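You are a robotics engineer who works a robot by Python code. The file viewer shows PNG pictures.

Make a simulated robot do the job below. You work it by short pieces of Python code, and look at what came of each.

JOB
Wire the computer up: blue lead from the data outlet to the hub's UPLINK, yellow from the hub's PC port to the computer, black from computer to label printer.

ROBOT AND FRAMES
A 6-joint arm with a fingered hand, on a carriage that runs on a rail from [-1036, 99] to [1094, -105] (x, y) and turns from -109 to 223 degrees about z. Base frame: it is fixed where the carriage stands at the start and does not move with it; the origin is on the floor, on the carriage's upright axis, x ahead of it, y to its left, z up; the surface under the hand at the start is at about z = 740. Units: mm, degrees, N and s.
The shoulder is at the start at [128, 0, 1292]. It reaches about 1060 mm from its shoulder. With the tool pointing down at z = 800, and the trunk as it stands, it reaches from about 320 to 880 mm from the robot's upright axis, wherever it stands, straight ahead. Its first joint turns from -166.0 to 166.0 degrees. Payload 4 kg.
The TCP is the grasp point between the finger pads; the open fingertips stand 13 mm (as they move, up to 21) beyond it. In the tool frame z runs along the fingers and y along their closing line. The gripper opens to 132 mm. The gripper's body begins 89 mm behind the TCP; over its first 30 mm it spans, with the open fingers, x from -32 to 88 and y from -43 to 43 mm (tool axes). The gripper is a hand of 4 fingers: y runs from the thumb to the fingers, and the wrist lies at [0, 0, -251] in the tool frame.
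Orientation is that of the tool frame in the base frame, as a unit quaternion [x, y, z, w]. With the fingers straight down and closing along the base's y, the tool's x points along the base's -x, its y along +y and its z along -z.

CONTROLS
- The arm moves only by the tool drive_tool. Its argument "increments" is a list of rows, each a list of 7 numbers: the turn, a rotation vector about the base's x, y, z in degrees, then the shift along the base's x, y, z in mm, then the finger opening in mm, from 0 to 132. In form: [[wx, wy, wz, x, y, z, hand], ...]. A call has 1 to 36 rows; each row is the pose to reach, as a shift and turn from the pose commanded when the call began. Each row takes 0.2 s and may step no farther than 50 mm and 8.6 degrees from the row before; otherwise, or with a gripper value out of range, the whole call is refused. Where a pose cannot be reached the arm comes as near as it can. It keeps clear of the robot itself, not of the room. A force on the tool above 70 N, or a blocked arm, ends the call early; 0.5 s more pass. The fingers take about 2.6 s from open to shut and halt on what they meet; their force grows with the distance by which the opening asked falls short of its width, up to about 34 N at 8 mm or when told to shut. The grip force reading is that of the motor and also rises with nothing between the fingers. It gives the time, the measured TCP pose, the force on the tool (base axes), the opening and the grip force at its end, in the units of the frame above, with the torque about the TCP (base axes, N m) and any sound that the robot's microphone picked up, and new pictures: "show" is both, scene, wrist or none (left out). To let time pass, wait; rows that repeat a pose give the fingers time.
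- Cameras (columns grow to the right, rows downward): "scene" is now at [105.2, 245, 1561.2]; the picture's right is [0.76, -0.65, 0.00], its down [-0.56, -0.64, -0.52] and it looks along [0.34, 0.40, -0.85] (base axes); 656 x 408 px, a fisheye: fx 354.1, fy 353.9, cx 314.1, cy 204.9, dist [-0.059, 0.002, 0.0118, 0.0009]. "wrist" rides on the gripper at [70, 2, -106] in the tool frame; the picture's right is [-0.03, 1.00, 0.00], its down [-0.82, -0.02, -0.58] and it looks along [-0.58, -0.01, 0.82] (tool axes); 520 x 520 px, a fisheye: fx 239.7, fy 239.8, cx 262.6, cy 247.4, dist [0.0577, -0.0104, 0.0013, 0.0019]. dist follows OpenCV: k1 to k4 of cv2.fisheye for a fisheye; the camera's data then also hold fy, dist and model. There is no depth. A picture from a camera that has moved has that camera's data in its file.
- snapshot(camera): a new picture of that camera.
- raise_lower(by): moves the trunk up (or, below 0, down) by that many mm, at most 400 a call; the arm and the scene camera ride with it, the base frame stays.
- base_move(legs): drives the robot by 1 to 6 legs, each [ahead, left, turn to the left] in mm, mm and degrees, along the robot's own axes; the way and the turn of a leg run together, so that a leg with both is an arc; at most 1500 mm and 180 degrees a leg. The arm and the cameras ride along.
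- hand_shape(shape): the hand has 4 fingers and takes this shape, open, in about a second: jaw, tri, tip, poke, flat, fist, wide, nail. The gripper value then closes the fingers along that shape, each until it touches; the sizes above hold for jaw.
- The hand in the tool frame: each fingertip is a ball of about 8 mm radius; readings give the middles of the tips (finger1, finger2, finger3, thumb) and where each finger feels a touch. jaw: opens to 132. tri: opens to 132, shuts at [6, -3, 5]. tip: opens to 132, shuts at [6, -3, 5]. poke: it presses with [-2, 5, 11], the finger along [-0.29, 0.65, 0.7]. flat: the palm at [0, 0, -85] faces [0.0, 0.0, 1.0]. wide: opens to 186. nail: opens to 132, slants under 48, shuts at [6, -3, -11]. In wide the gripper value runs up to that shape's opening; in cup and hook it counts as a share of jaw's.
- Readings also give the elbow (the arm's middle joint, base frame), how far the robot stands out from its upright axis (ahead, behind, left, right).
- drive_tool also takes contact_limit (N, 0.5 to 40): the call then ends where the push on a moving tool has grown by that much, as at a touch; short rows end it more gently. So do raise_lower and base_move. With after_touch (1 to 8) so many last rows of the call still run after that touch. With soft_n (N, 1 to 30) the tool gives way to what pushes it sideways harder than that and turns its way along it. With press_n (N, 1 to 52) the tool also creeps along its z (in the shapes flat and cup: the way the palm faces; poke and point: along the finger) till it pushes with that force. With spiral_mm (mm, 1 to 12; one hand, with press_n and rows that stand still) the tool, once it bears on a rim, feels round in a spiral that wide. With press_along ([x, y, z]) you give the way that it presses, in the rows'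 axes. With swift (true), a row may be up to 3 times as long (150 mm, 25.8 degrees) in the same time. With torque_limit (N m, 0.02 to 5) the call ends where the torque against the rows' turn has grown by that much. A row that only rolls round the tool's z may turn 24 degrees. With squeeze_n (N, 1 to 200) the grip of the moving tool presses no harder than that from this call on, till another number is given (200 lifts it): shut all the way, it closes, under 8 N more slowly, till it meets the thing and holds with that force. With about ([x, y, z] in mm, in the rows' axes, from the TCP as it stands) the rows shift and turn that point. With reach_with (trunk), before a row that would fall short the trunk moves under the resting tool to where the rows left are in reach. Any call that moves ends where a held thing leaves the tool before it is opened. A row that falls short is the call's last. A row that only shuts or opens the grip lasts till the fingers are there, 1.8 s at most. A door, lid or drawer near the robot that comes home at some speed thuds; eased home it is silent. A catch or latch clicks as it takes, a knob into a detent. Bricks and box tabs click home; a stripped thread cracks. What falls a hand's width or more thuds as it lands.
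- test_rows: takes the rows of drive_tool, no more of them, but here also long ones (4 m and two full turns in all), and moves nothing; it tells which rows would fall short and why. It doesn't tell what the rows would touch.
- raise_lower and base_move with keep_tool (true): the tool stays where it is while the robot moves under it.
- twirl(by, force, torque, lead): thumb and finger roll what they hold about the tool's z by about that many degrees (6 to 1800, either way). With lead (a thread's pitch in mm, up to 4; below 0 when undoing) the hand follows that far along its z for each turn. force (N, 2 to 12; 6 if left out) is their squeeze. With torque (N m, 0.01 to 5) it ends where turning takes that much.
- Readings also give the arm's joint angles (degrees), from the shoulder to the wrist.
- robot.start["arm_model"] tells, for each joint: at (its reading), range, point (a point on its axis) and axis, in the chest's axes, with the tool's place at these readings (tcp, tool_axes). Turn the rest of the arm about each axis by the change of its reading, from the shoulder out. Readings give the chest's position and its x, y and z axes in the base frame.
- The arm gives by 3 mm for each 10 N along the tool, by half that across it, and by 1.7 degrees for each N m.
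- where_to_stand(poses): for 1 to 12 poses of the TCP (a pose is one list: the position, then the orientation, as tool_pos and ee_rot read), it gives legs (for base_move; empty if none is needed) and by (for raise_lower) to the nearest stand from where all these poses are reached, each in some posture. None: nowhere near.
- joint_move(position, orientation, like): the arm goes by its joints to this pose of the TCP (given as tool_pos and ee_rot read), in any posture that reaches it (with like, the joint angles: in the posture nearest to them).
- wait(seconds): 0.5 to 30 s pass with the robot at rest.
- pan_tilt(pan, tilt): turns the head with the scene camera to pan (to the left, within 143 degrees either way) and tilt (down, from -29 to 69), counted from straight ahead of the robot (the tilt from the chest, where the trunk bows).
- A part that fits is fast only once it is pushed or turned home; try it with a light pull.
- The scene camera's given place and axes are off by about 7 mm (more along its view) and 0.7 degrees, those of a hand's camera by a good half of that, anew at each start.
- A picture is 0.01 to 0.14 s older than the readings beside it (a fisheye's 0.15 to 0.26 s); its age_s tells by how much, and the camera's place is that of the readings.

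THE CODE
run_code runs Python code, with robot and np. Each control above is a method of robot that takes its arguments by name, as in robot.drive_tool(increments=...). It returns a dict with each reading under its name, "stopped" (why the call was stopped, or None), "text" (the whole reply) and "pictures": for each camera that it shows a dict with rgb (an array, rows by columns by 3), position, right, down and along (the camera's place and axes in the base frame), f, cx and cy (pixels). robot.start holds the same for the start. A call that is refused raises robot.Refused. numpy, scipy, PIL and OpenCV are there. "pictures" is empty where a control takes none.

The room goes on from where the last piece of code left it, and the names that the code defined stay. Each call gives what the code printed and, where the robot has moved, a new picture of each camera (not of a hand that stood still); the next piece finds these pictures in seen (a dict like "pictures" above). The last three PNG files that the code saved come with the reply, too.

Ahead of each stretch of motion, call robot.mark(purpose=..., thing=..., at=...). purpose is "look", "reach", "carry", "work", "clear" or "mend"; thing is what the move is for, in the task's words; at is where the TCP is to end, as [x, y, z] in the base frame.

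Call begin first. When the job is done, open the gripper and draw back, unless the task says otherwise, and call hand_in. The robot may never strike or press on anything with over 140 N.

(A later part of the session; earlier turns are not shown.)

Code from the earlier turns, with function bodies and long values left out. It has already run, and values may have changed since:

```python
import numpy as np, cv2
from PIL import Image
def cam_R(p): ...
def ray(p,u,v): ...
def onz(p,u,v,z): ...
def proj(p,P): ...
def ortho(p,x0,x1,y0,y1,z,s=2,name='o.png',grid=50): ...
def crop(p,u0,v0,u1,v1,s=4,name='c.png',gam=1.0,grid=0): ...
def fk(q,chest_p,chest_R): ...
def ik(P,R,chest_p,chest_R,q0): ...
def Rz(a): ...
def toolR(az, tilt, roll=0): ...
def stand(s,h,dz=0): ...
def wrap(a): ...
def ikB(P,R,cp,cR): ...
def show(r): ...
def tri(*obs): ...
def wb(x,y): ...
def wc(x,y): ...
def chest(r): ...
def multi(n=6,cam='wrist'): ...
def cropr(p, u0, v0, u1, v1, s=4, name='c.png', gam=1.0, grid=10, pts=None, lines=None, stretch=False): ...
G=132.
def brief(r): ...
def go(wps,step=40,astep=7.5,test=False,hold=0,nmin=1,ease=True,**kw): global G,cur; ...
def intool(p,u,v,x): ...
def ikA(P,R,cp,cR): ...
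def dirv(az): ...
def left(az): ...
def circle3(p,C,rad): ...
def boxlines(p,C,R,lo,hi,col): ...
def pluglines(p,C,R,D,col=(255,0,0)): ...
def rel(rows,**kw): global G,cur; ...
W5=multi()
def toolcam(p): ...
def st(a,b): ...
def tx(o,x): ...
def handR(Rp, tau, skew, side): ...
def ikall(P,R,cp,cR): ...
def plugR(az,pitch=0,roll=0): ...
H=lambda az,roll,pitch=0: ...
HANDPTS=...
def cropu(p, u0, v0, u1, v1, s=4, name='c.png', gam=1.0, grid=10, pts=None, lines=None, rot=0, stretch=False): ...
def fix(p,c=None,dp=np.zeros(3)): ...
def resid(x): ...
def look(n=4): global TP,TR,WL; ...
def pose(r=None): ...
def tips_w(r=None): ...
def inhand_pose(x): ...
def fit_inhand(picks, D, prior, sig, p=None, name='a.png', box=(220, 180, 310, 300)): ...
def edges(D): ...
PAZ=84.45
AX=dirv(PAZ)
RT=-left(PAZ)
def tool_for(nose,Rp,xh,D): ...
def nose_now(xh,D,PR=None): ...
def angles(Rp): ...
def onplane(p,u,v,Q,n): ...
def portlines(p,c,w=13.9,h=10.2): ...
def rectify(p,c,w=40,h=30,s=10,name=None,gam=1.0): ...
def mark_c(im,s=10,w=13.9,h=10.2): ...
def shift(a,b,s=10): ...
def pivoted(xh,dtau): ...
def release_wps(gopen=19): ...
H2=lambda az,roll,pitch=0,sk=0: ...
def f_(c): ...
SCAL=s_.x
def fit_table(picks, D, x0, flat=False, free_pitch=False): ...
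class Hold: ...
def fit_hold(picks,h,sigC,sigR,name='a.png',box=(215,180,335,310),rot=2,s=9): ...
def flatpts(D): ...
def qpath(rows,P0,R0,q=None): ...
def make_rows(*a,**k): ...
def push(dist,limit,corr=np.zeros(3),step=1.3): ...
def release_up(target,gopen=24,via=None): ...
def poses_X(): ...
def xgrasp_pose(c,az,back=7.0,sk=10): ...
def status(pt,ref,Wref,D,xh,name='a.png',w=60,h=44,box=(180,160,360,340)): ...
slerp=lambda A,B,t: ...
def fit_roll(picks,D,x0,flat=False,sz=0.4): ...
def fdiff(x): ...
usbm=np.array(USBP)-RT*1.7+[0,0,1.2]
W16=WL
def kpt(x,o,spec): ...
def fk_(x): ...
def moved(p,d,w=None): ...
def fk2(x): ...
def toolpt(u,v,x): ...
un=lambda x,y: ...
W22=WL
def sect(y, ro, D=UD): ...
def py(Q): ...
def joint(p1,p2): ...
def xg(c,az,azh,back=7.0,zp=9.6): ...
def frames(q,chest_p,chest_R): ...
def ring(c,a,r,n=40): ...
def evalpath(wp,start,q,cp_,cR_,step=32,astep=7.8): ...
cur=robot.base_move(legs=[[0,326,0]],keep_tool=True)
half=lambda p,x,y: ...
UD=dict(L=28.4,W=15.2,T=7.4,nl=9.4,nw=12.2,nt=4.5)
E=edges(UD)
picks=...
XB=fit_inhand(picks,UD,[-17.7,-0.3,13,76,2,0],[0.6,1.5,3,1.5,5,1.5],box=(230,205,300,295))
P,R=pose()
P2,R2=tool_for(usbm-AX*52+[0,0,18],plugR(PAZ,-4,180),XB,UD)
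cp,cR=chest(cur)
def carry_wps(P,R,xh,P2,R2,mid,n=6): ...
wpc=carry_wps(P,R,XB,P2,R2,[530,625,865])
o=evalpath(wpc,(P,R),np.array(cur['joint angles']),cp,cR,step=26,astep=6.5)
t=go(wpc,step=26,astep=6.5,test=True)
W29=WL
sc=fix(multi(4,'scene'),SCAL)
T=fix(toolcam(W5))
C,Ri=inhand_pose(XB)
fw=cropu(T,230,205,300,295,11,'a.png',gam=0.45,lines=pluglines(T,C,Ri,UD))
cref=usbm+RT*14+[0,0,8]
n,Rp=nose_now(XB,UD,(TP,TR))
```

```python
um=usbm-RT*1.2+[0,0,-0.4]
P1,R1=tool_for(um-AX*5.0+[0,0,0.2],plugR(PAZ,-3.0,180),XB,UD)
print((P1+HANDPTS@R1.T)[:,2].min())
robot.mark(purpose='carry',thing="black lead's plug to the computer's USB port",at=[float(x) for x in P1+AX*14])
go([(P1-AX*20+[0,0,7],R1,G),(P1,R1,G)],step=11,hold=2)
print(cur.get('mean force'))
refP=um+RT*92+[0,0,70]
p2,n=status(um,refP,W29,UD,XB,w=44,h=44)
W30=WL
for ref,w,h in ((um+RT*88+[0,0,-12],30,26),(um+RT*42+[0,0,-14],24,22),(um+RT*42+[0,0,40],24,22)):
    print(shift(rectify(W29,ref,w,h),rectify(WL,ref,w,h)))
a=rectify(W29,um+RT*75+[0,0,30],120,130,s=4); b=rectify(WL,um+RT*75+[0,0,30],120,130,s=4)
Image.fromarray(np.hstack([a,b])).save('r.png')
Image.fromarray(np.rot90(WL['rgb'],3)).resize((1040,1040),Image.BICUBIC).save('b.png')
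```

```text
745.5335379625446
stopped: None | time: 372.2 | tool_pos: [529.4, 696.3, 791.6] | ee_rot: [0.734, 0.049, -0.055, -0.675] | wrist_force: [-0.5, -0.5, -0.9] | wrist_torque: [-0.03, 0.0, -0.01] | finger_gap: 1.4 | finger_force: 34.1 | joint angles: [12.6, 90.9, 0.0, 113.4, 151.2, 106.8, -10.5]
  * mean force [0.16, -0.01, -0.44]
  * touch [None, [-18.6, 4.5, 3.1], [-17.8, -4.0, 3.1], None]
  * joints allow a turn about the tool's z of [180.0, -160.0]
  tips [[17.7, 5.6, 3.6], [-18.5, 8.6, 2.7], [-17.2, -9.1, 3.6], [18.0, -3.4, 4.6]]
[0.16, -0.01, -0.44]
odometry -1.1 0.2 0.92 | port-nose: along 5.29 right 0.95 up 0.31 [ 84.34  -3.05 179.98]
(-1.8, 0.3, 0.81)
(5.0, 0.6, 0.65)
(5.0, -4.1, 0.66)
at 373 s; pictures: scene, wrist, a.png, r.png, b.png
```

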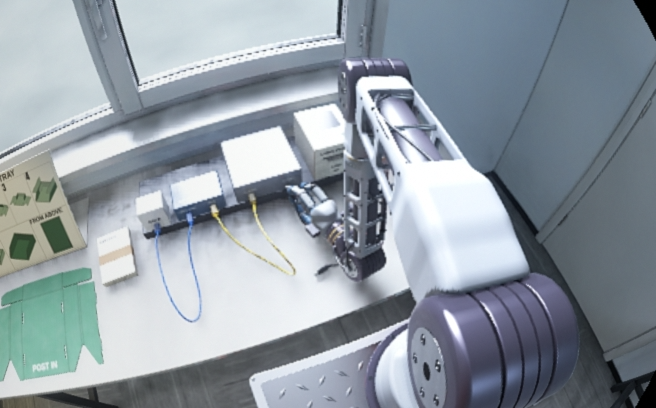

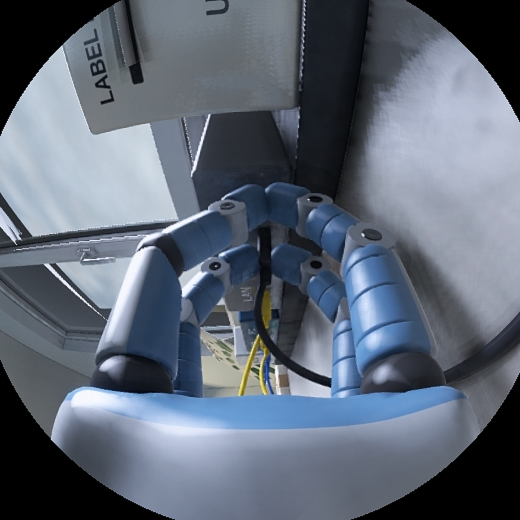

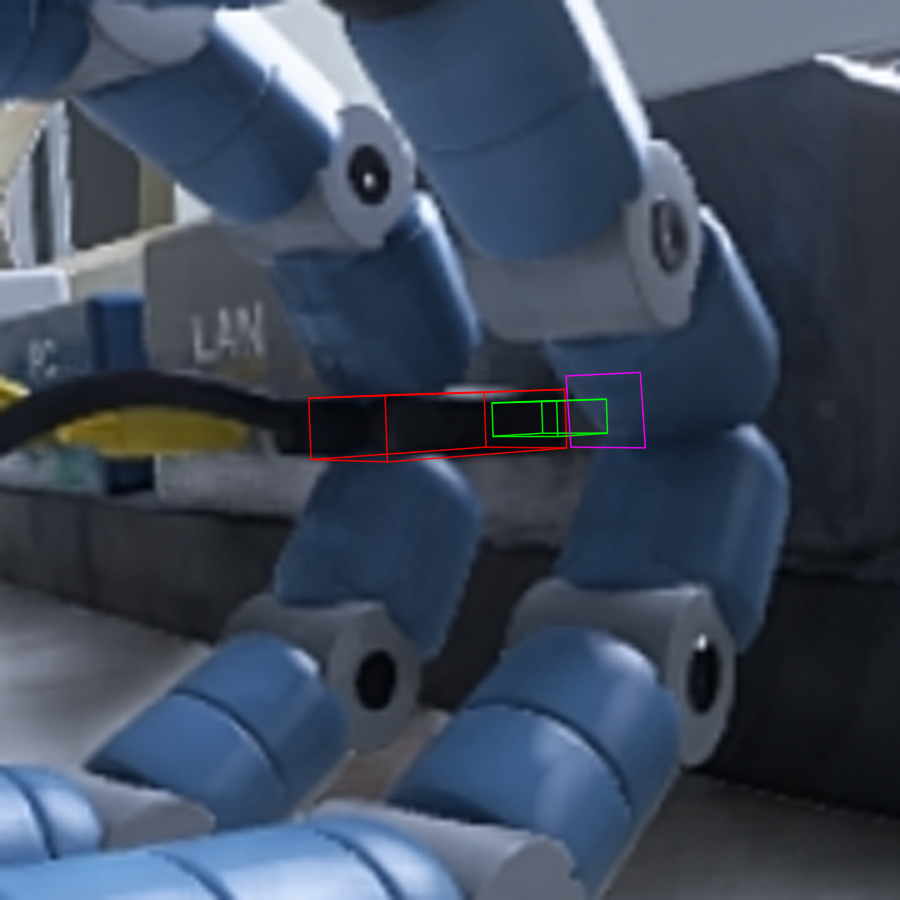

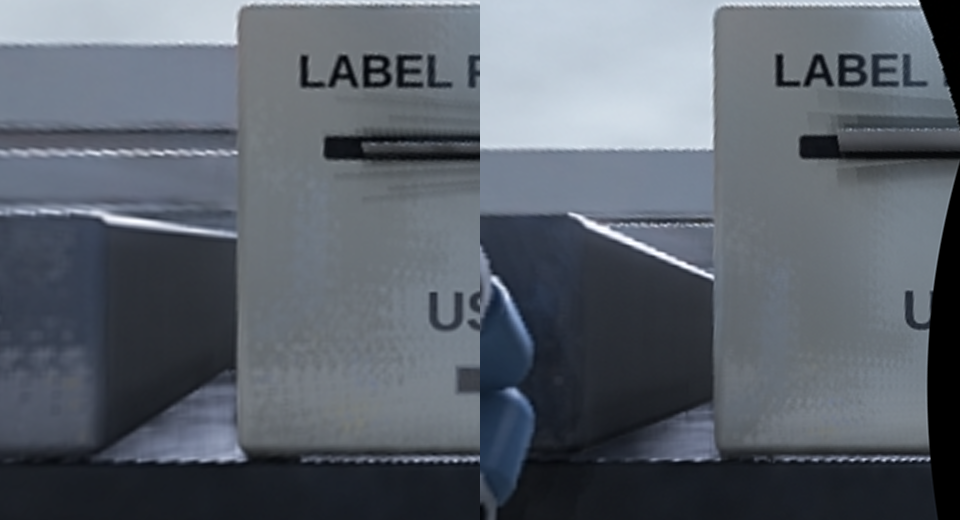

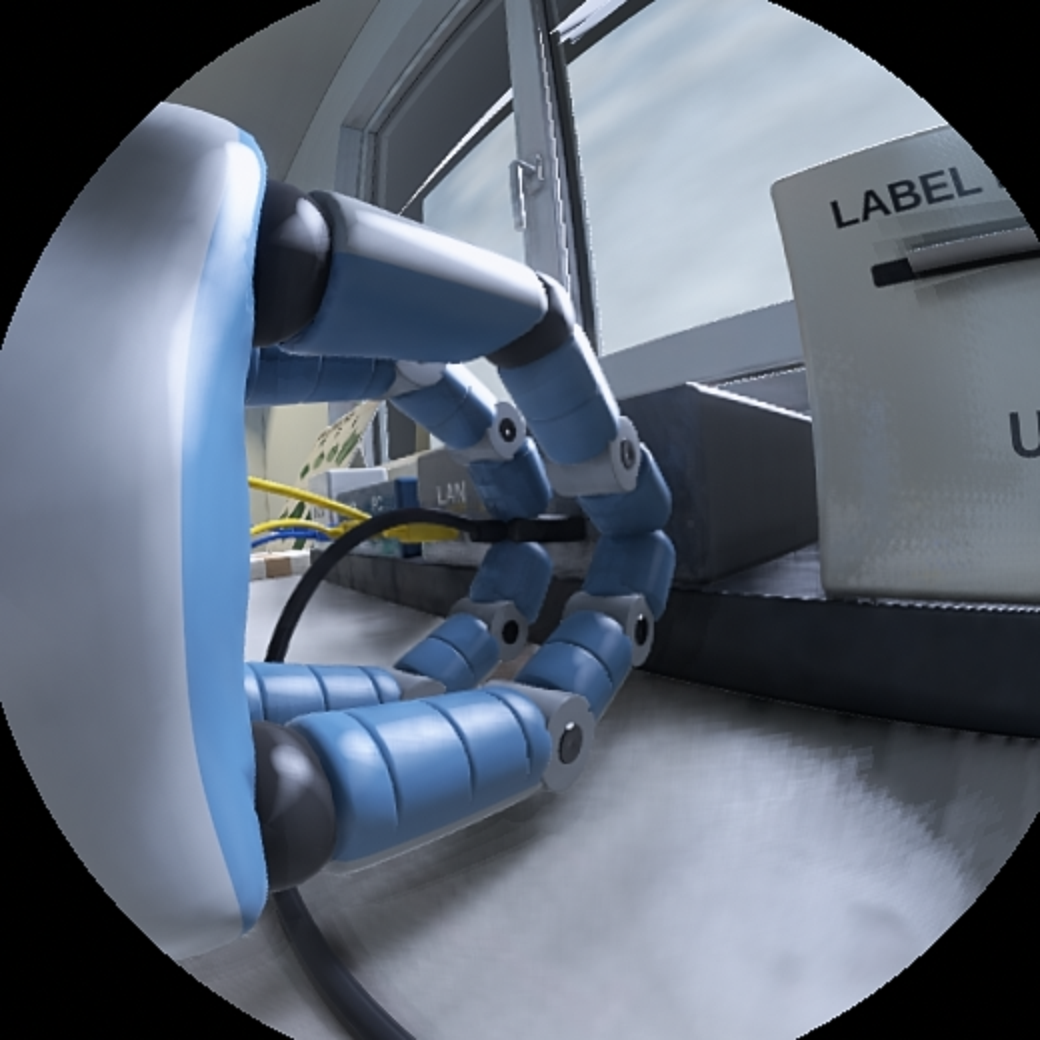

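```python
p30=p2.copy(); P,R=pose()
robot.mark(purpose='work',thing="push the black plug into the computer's USB port",at=[float(x) for x in P+AX*15])
r=push(19,16,corr=RT*0.7+np.array([0,0,0.2]),step=1.2)
look(5); n,Rp=nose_now(XB,UD,(TP,TR)); print('depth',(n-p30)@AX,'right',(n-p30)@RT,'up',(n-p30)[2],angles(Rp))
W31=WL
cropu(WL,200,180,340,320,7,'b.png',rot=3,gam=0.5);
```

```text
stopped: stopped in row 12: the force on the tool changed by as much as was asked; the commanded pose now lies on the row's line, as far along as the tool got | time: 375.4 | tool_pos: [531.1, 702.4, 790.5] | ee_rot: [0.735, 0.05, -0.057, -0.674] | wrist_force: [0.2, -2.6, 1.3] | wrist_torque: [0.04, 0.0, 0.03] | finger_gap: 1.8 | finger_force: 34.2 | joint angles: [12.9, 90.5, 0.0, 112.7, 150.8, 105.6, -10.1]
  * touch [None, [-19.4, 4.2, 2.3], [-17.6, -4.1, 2.2], None]
  * joints allow a turn about the tool's z of [180.0, -160.0]
  * stopped in row 12 the force on the tool changed by as much as was asked; the commanded pose now lies on the row's line, as far along as the tool got
  tips [[17.7, 5.6, 3.6], [-18.5, 8.6, 2.7], [-17.2, -9.1, 3.6], [18.0, -3.4, 4.6]]
depth 1.2743654289021331 right 1.2984014819949847 up -0.8857881850136664 [ 84.66  -3.21 180.06]
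at 375 s; pictures: scene, wrist, b.png
```

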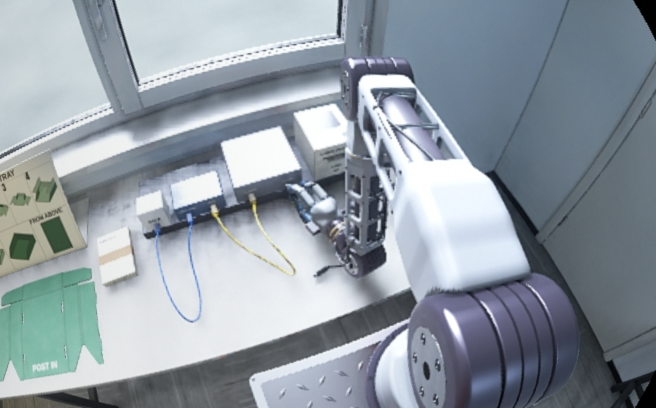

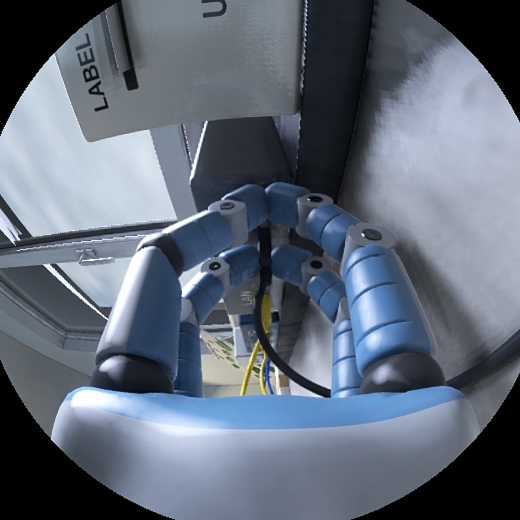

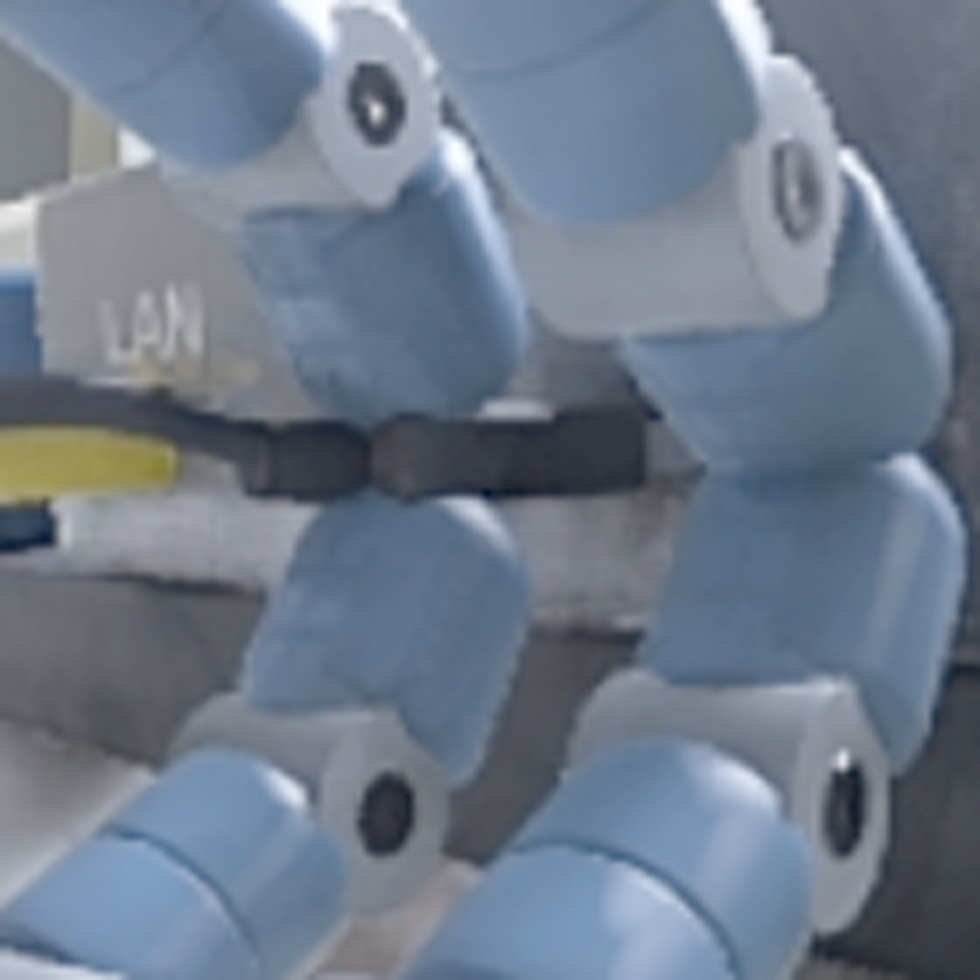

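```python
def odo(Wref,W,cref,w,h):
    # full 3-D offset of the face between two views, from sub-patches
    best=None
    for dy in np.arange(-4,4.1,0.5):
        dx,dz,sc_=shift(rectify(Wref,cref,w,h),rectify(W,cref+AX*dy,w,h))
        ga=cv2.cvtColor(rectify(Wref,cref,w,h),cv2.COLOR_RGB2GRAY).astype(np.float32); gb=cv2.cvtColor(rectify(W,cref+AX*dy+RT*dx+[0,0,dz],w,h),cv2.COLOR_RGB2GRAY).astype(np.float32)
        hp=lambda g:cv2.GaussianBlur(g,(0,0),3)-cv2.GaussianBlur(g,(0,0),25)
        c_=np.corrcoef(hp(ga).ravel(),hp(gb).ravel())[0,1]
        if best is None or c_>best[0]: best=(c_,dx,dy,dz)
    return best
for W_ in (W30,W31):
    print(odo(W29,W_,um+RT*92+[0,0,32],56,124))
r=robot.wait(seconds=0.6); print(r['mean force'] if 'mean force' in r else r['wrist_force'],r['wrist_torque'])
look(8); W32=WL; c_,dx,dy,dz=odo(W29,WL,um+RT*92+[0,0,32],56,124); print(c_,dx,dy,dz)
pp=um+RT*dx+AX*dy+[0,0,dz]; n,Rp=nose_now(XB,UD,(TP,TR)); print('depth',(n-pp)@AX,'right',(n-pp)@RT,'up',(n-pp)[2])
C,Ri=inhand_pose(XB)
cropu(WL,245,200,290,260,18,'a.png',rot=3,gam=0.5,stretch=True,lines=pluglines(WL,TP+TR@C,TR@Ri,UD)+portlines(WL,pp,14.2,6.5))
cropu(WL,245,200,290,260,18,'b.png',rot=3,gam=0.6,stretch=True);
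```

```text
(np.float64(0.6348467322401885), -1.1, np.float64(0.0), 0.2)
(np.float64(0.655524994351362), -0.3, np.float64(1.0), 0.3)
[0.38, -2.8, 1.07] [0.04, -0.01, 0.07]
0.6541944107082617 0.0 1.0 -0.1
depth 0.299028531224512 right 0.24205610815637943 up -0.5182544350863054
at 376 s; pictures: scene, wrist, a.png, b.png
```

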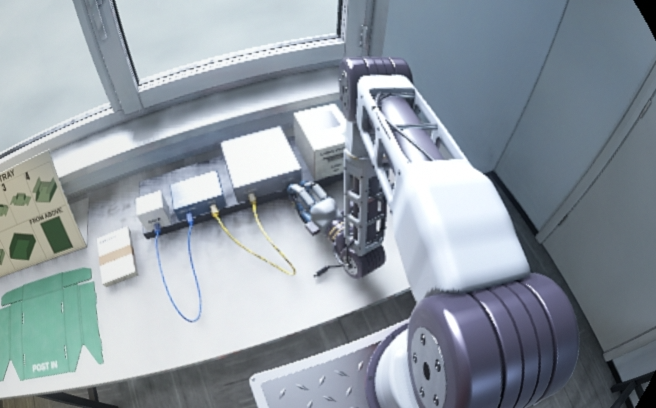

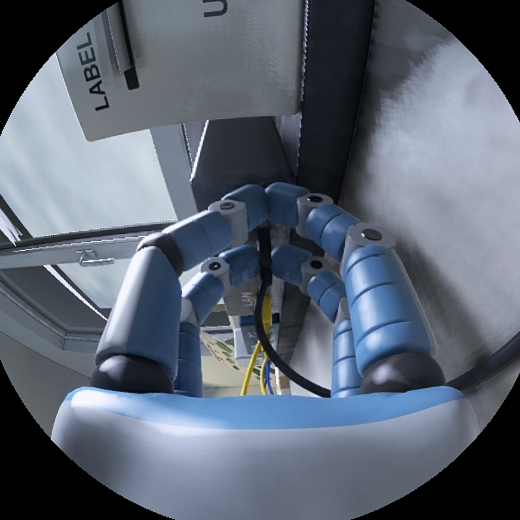

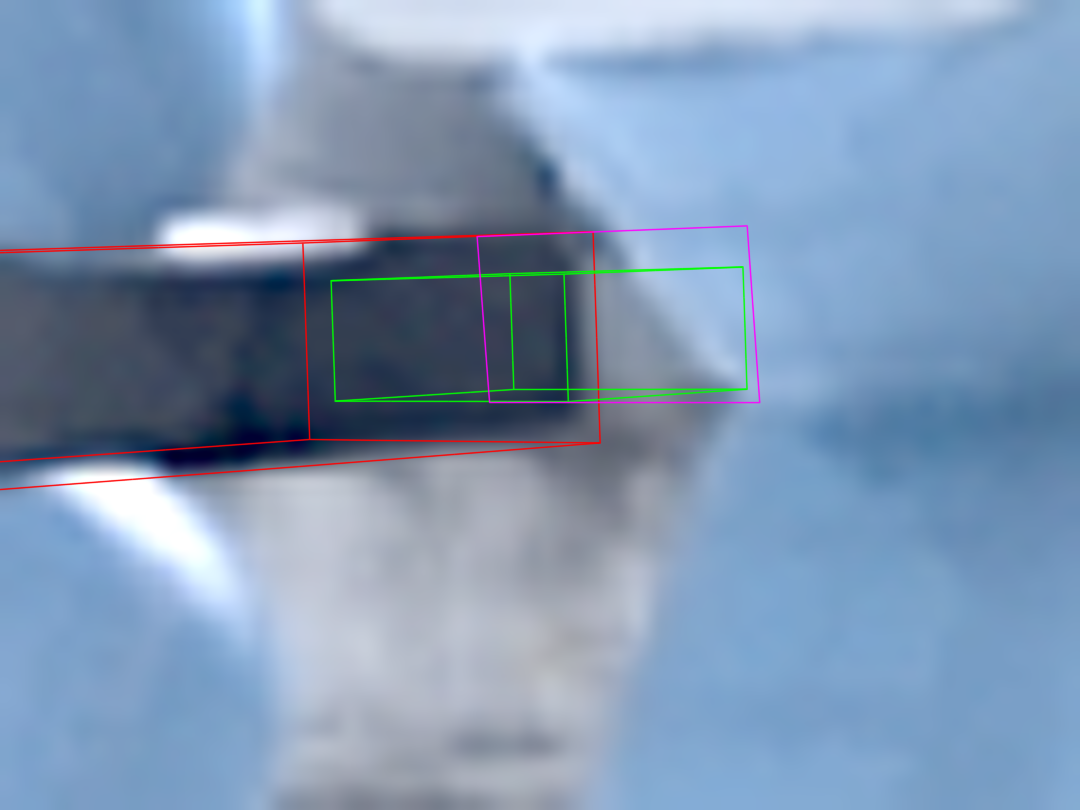

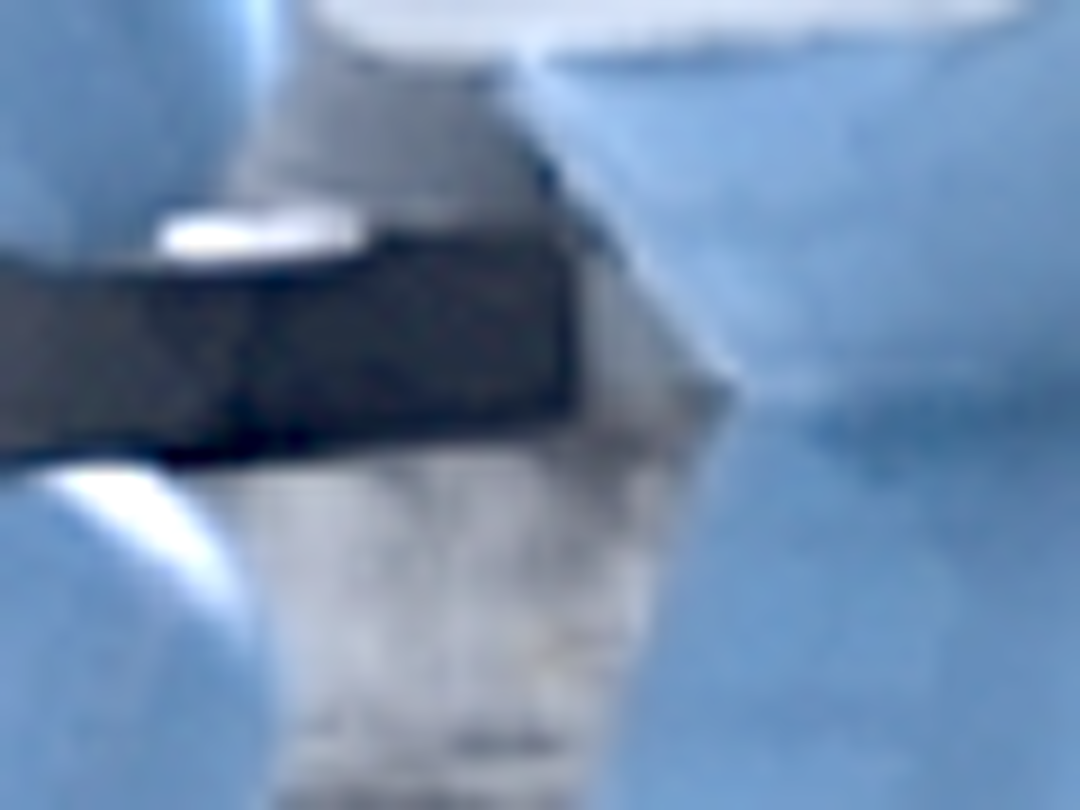

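```python
rows=[[0,0,0,0,0,0.6,G],[0,0,0,*(AX*0.5+[0,0,1.1]),G]]+[[0,0,0,*(AX*d+[0,0,1.1]),G] for d in np.arange(1.6,14,1.1)]
r=rel(rows,contact_limit=16)
r=robot.wait(seconds=0.5); print(r['mean force'] if 'mean force' in r else r['wrist_force'],r['wrist_torque'])
def where(Wref,cref,w,h,port,xh,D,nm='b.png'):
    look(6); c_,dx,dy,dz=odo(Wref,WL,cref,w,h)
    pp=port+RT*dx+AX*dy+[0,0,dz]; n,Rp=nose_now(xh,D,(TP,TR)); print('odo',round(c_,2),dx,dy,dz,'| depth %.2f right %.2f up %.2f'%((n-pp)@AX,(n-pp)@RT,(n-pp)[2]),angles(Rp))
    cropu(WL,235,195,300,290,11,nm,rot=3,gam=0.55,stretch=True)
where(W29,um+RT*92+[0,0,32],56,124,um,XB,UD)
```

```text
stopped: None | time: 379.1 | tool_pos: [534.3, 710.3, 791.3] | ee_rot: [0.736, 0.051, -0.059, -0.672] | wrist_force: [1.3, -13.5, -0.9] | wrist_torque: [-0.01, -0.02, 0.24] | finger_gap: 1.9 | finger_force: 34.4 | joint angles: [12.6, 90.1, 0.0, 111.9, 151.0, 104.2, -9.4]
  * touch [None, [-18.9, 4.6, 3.0], [-18.0, -3.6, 2.8], None]
  * joints allow a turn about the tool's z of [180.0, -160.0]
  * heard snap
  tips [[17.7, 5.6, 3.6], [-18.5, 8.6, 2.7], [-18.2, -8.2, 3.1], [18.0, -3.4, 4.6]]
[0.24, -13.44, 0.12] [0.02, -0.01, 0.27]
odo 0.65 -1.3 0.5 -0.3 | depth 8.71 right 0.12 up -0.03 [ 85.02  -3.49 180.18]
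at 380 s; pictures: scene, wrist, b.png
```

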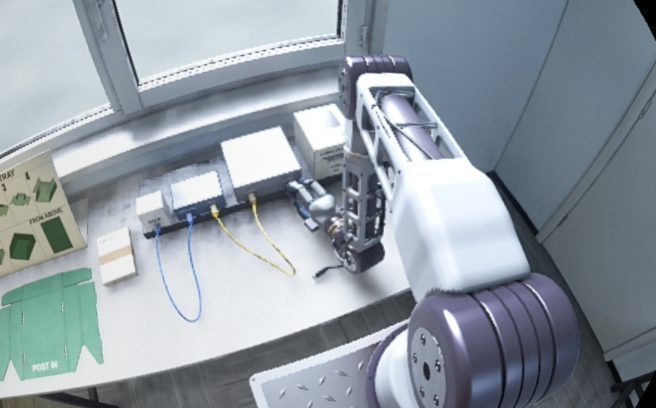

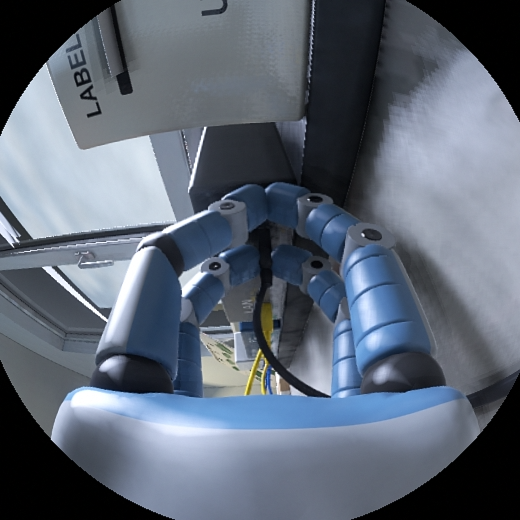

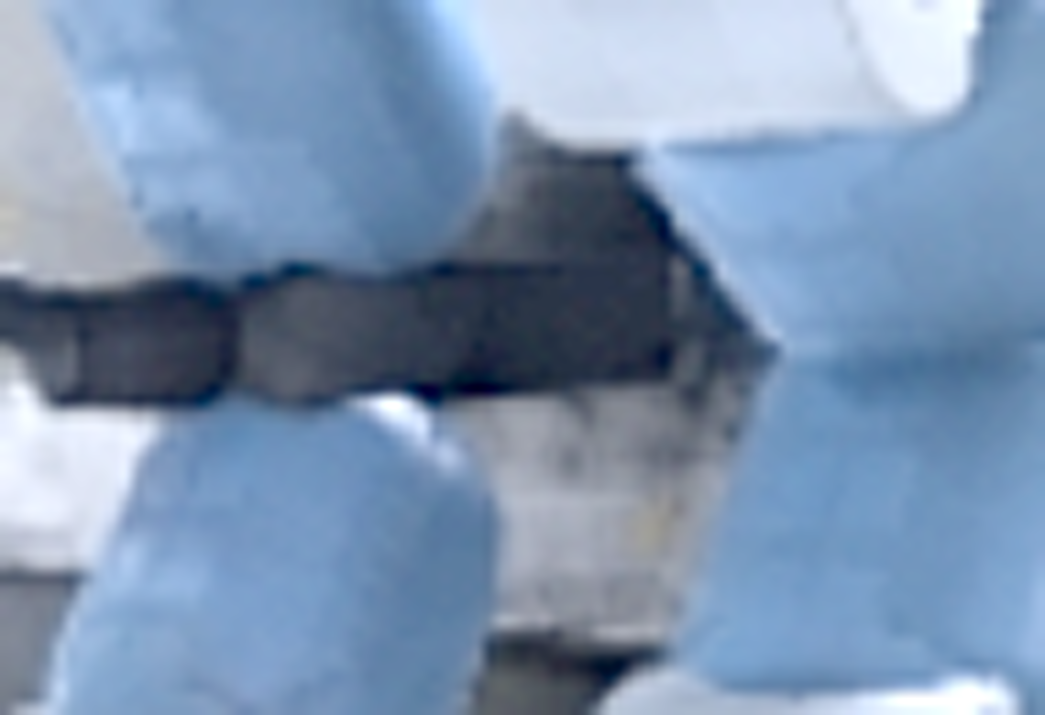

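```python
P,R=pose()
robot.mark(purpose='work',thing="try the black plug with a light pull",at=[float(x) for x in P-AX*2])
rel([[0,0,0,*(-AX*d),G] for d in (2.5,5,6.5,7.2,7.2,7.2)])
print(cur.get('mean force'))
where(W29,um+RT*92+[0,0,32],56,124,um,XB,UD)
sc=fix(multi(6,'scene'),SCAL); fs=cropu(sc,280,235,370,300,11,'a.png',gam=0.8)
```

```text
stopped: None | time: 380.9 | tool_pos: [533.5, 709.6, 791.3] | ee_rot: [0.736, 0.049, -0.056, -0.673] | wrist_force: [2.9, -1.2, -2.1] | wrist_torque: [-0.02, -0.03, 0.02] | finger_gap: 1.8 | finger_force: 34.2 | joint angles: [12.3, 90.1, 0.0, 112.2, 151.8, 104.8, -9.5]
  * mean force [3.33, -0.08, -2.19]
  * touch [None, [-18.1, 3.9, 2.6], [-18.1, -4.2, 3.1], None]
  * joints allow a turn about the tool's z of [180.0, -160.0]
  tips [[17.7, 5.6, 3.6], [-18.5, 8.6, 2.7], [-18.2, -8.2, 3.1], [18.0, -3.4, 4.6]]
[3.33, -0.08, -2.19]
odo 0.65 -0.8 -0.5 -0.5 | depth 7.97 right -0.08 up 0.66 [ 84.34  -3.29 180.12]
at 381 s; pictures: scene, wrist, b.png, a.png
```

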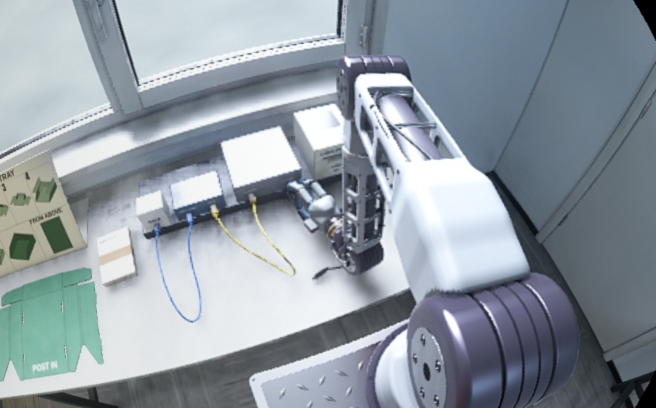

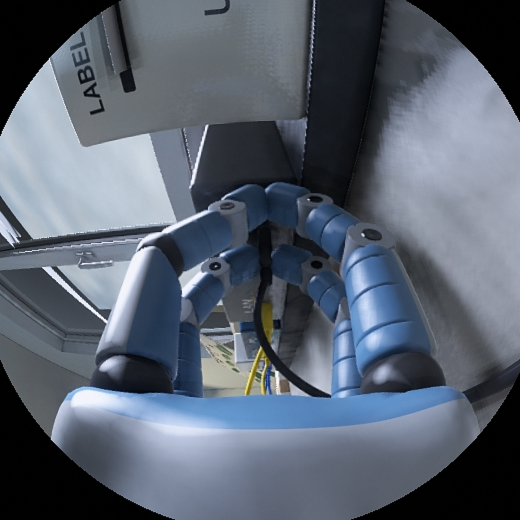

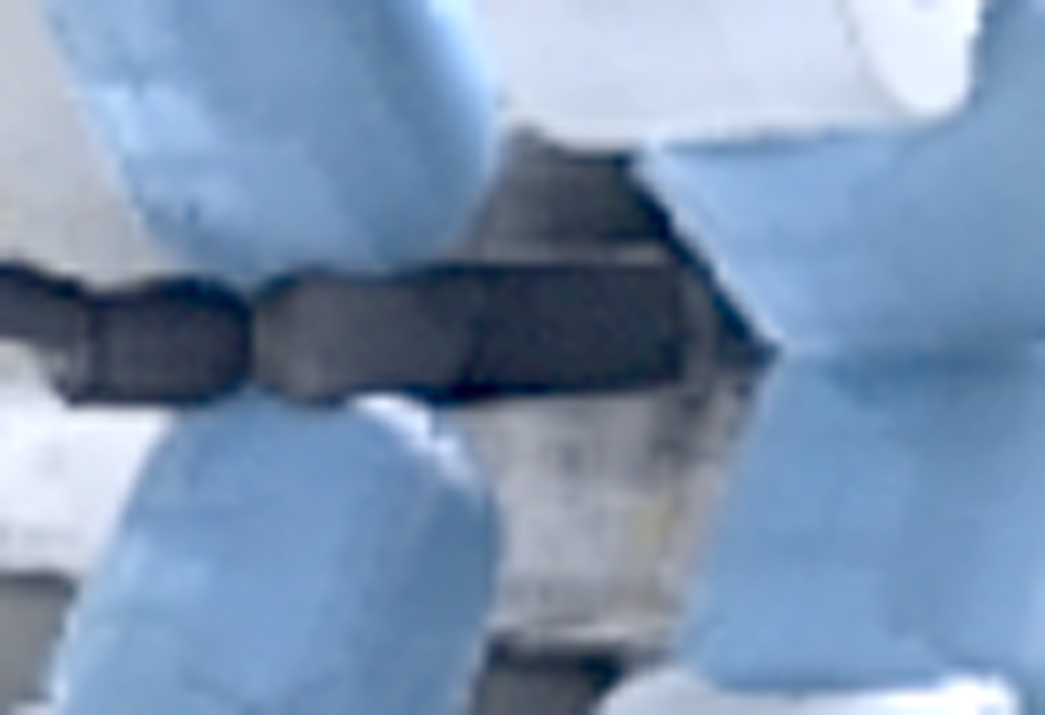

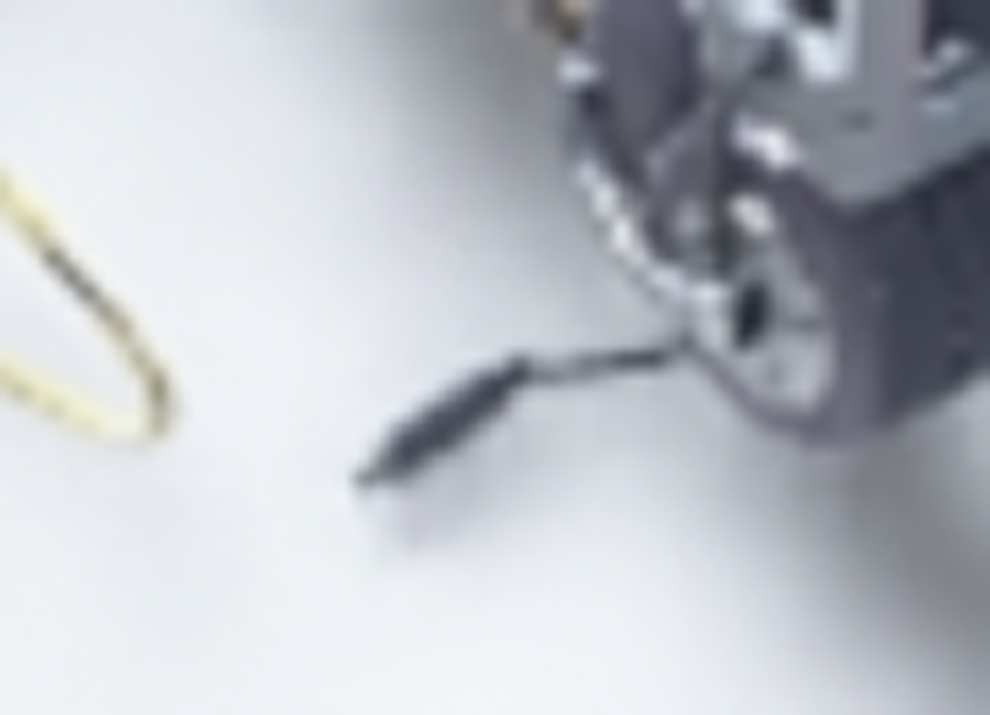

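```python
rel([[0,0,0,*(-AX*d+RT*0.25*d+[0,0,-0.15*d]),G] for d in (1.2,2.2,2.2,2.2)])
print(cur.get('mean force'))
where(W29,um+RT*92+[0,0,32],56,124,um,XB,UD)
for nm,xy in (('nose',(360,482)),('mid',(445,425)),('relief',(525,365)),('cab',(690,348))): print(nm,onz(*fs(*xy),748))
```

```text
stopped: None | time: 382.3 | tool_pos: [533.6, 709.1, 791.1] | ee_rot: [0.735, 0.048, -0.055, -0.674] | wrist_force: [1.8, 3.2, -1.0] | wrist_torque: [-0.02, -0.05, -0.07] | finger_gap: 1.5 | finger_force: 34.0 | joint angles: [12.3, 90.2, 0.0, 112.2, 151.8, 105.0, -9.5]
  * mean force [1.99, 3.43, -1.1]
  * touch [None, [-17.9, 4.0, 2.7], [-18.2, -4.8, 3.4], None]
  * joints allow a turn about the tool's z of [180.0, -160.0]
  tips [[17.7, 5.6, 3.6], [-18.5, 8.6, 2.7], [-18.8, -8.9, 3.6], [18.0, -3.4, 4.6]]
[1.99, 3.43, -1.1]
odo 0.65 -0.8 0.0 -0.2 | depth 7.03 right 0.46 up 0.36 [ 84.39  -3.26 180.04]
nose [462.68 485.76 748.  ]
mid [484.61 489.56 748.  ]
relief [506.24 494.44 748.  ]
cab [539.39 481.89 748.  ]
at 382 s; pictures: scene, wrist, b.png
```

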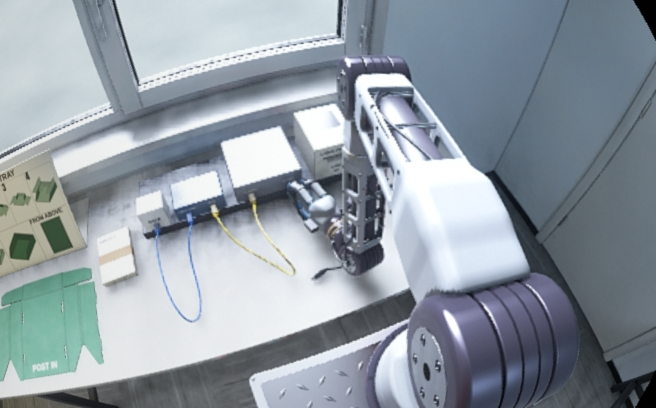

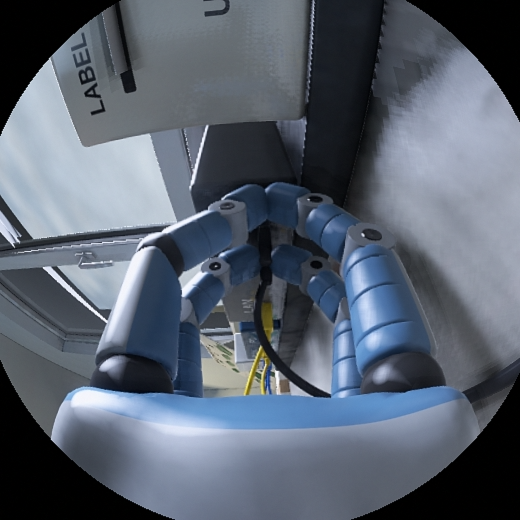

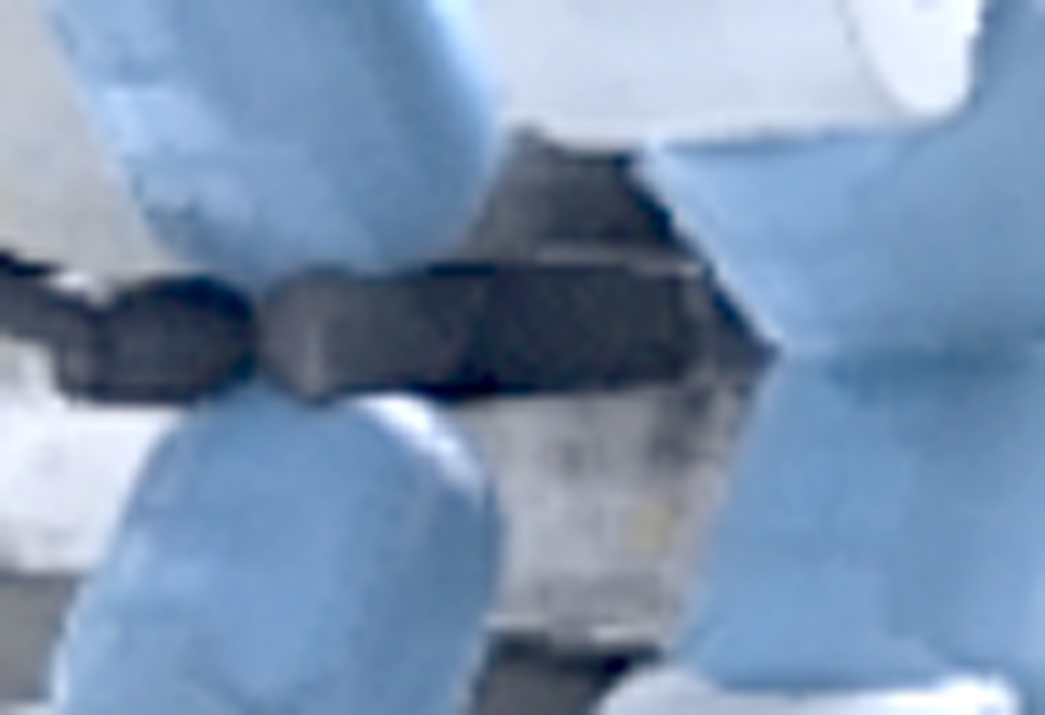

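```python
P,R=pose()
Pl=P+RT*26-AX*32+[0,0,45]
PgA,RgA=xg([484.5,489,748],191,184,back=7.2,zp=9.8)
PpreA=PgA+np.array([16,2,42])
head=[[0,0,0,*(AX*1.8+RT*0.3),9],[0,0,0,*(AX*1.5+[0,0,0.8]),16],[0,0,0,*(RT*16-AX*5+[0,0,2.5]),16],[0,0,0,*(RT*23-AX*15+[0,0,14]),17],[0,0,0,*(Pl-P),18]]
C,Ri=inhand_pose(XB); a0=angles(R@Ri); a1=angles(RgA@Ri); print(a0,a1)
wp=[]
for t in np.linspace(0,1,7)[1:]:
    Pt=(1-t)**2*Pl+2*t*(1-t)*np.array([545,570,880])+t*t*PpreA
    wp.append((Pt,plugR(a0[0]%360+(a1[0]%360-a0[0]%360)*t,a0[1]+(a1[1]-a0[1])*t,a0[2]%360+(a1[2]%360-a0[2]%360)*t)@Ri.T,18))
wp[-1]=(PpreA,RgA,18)
cp,cR=chest(cur); o=evalpath([(Pl,R,18)]+wp,(P,R),np.array(cur['joint angles']),cp,cR); print(np.round(o[::3]))
t=go([(Pl,R,18)]+wp,step=30,astep=7.5,test=True)
if 'every row' in t['text'] and o[1:,6].min()>765:
    robot.mark(purpose='clear',thing="black plug in the computer's USB port",at=[float(x) for x in Pl])
    rel(head)
    robot.mark(purpose='reach',thing="the black lead's second plug",at=[float(x) for x in PgA])
    go(wp,step=30,astep=7.5,hold=1)
look(6); W33=WL; print(TP)
Image.fromarray(WL['rgb']).resize((1040,1040),Image.BICUBIC).save('b.png')
fw=cropu(WL,215,200,315,320,8,'a.png',gam=0.6,lines=pluglines(WL,np.array([484.5,489,748]),plugR(191,0,90),UD))
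sc=fix(multi(4,'scene'),SCAL); S33=sc; cropu(sc,230,120,460,320,5,'c.png',gam=0.9);
```

```text
[ 84.39  -3.26 180.04] [185.74   0.02  90.32]
[[  15.   88.  117.  148.  106.  -12.  769.  -20.  -20.]
 [  27.   83.  122.  127.   99.  -29.  795.  -56.  -56.]
 [  34.   79.  121.  107.   86.  -43.  800.  -83.  -83.]
 [  38.   77.  117.   90.   78.  -53.  802. -108. -108.]
 [  38.   76.  113.   75.   74.  -63.  801. -135. -135.]
 [  37.   77.  108.   62.   73.  -74.  797. -152. -152.]
 [  34.   80.  103.   51.   74.  -87.  787. -164. -164.]]
24 every row is in reach
fingertips at the last pose, as now bent (base frame): [[500.0, 496.0, 827.0], [509.0, 500.0, 792.0], [510.0, 482.0, 792.0], [500.0, 487.0, 827.0]]
stopped: None | time: 384.2 | tool_pos: [556.2, 670.0, 836.7] | ee_rot: [0.736, 0.049, -0.057, -0.673] | wrist_force: [-0.5, 0.1, 0.2] | wrist_torque: [0.02, -0.02, -0.02] | finger_gap: 17.2 | finger_force: 0.1 | joint angles: [19.0, 85.4, 0.0, 121.5, 144.2, 107.1, -14.4]
  * joints allow a turn about the tool's z of [180.0, -150.0]
  tips [[17.7, 17.3, 5.9], [-17.9, 17.1, 4.8], [-18.5, -17.2, 5.1], [18.7, -17.2, 5.0]]
stopped: None | time: 388.9 | tool_pos: [508.1, 493.2, 809.2] | ee_rot: [-0.029, 0.787, -0.025, -0.616] | wrist_force: [-0.2, 0.0, 0.2] | wrist_torque: [0.01, 0.0, 0.01] | finger_gap: 17.2 | finger_force: 0.1 | joint angles: [32.4, 80.7, 0.0, 101.1, 46.9, 74.9, -91.2]
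  * joints allow a turn about the tool's z of [260.0, -80.0]
  tips [[17.7, 17.3, 5.9], [-17.5, 16.6, 6.0], [-18.5, -17.2, 5.1], [18.7, -17.2, 5.0]]
[507.93 493.91 810.49]
at 389 s; pictures: scene, wrist, b.png, a.png, c.png
```

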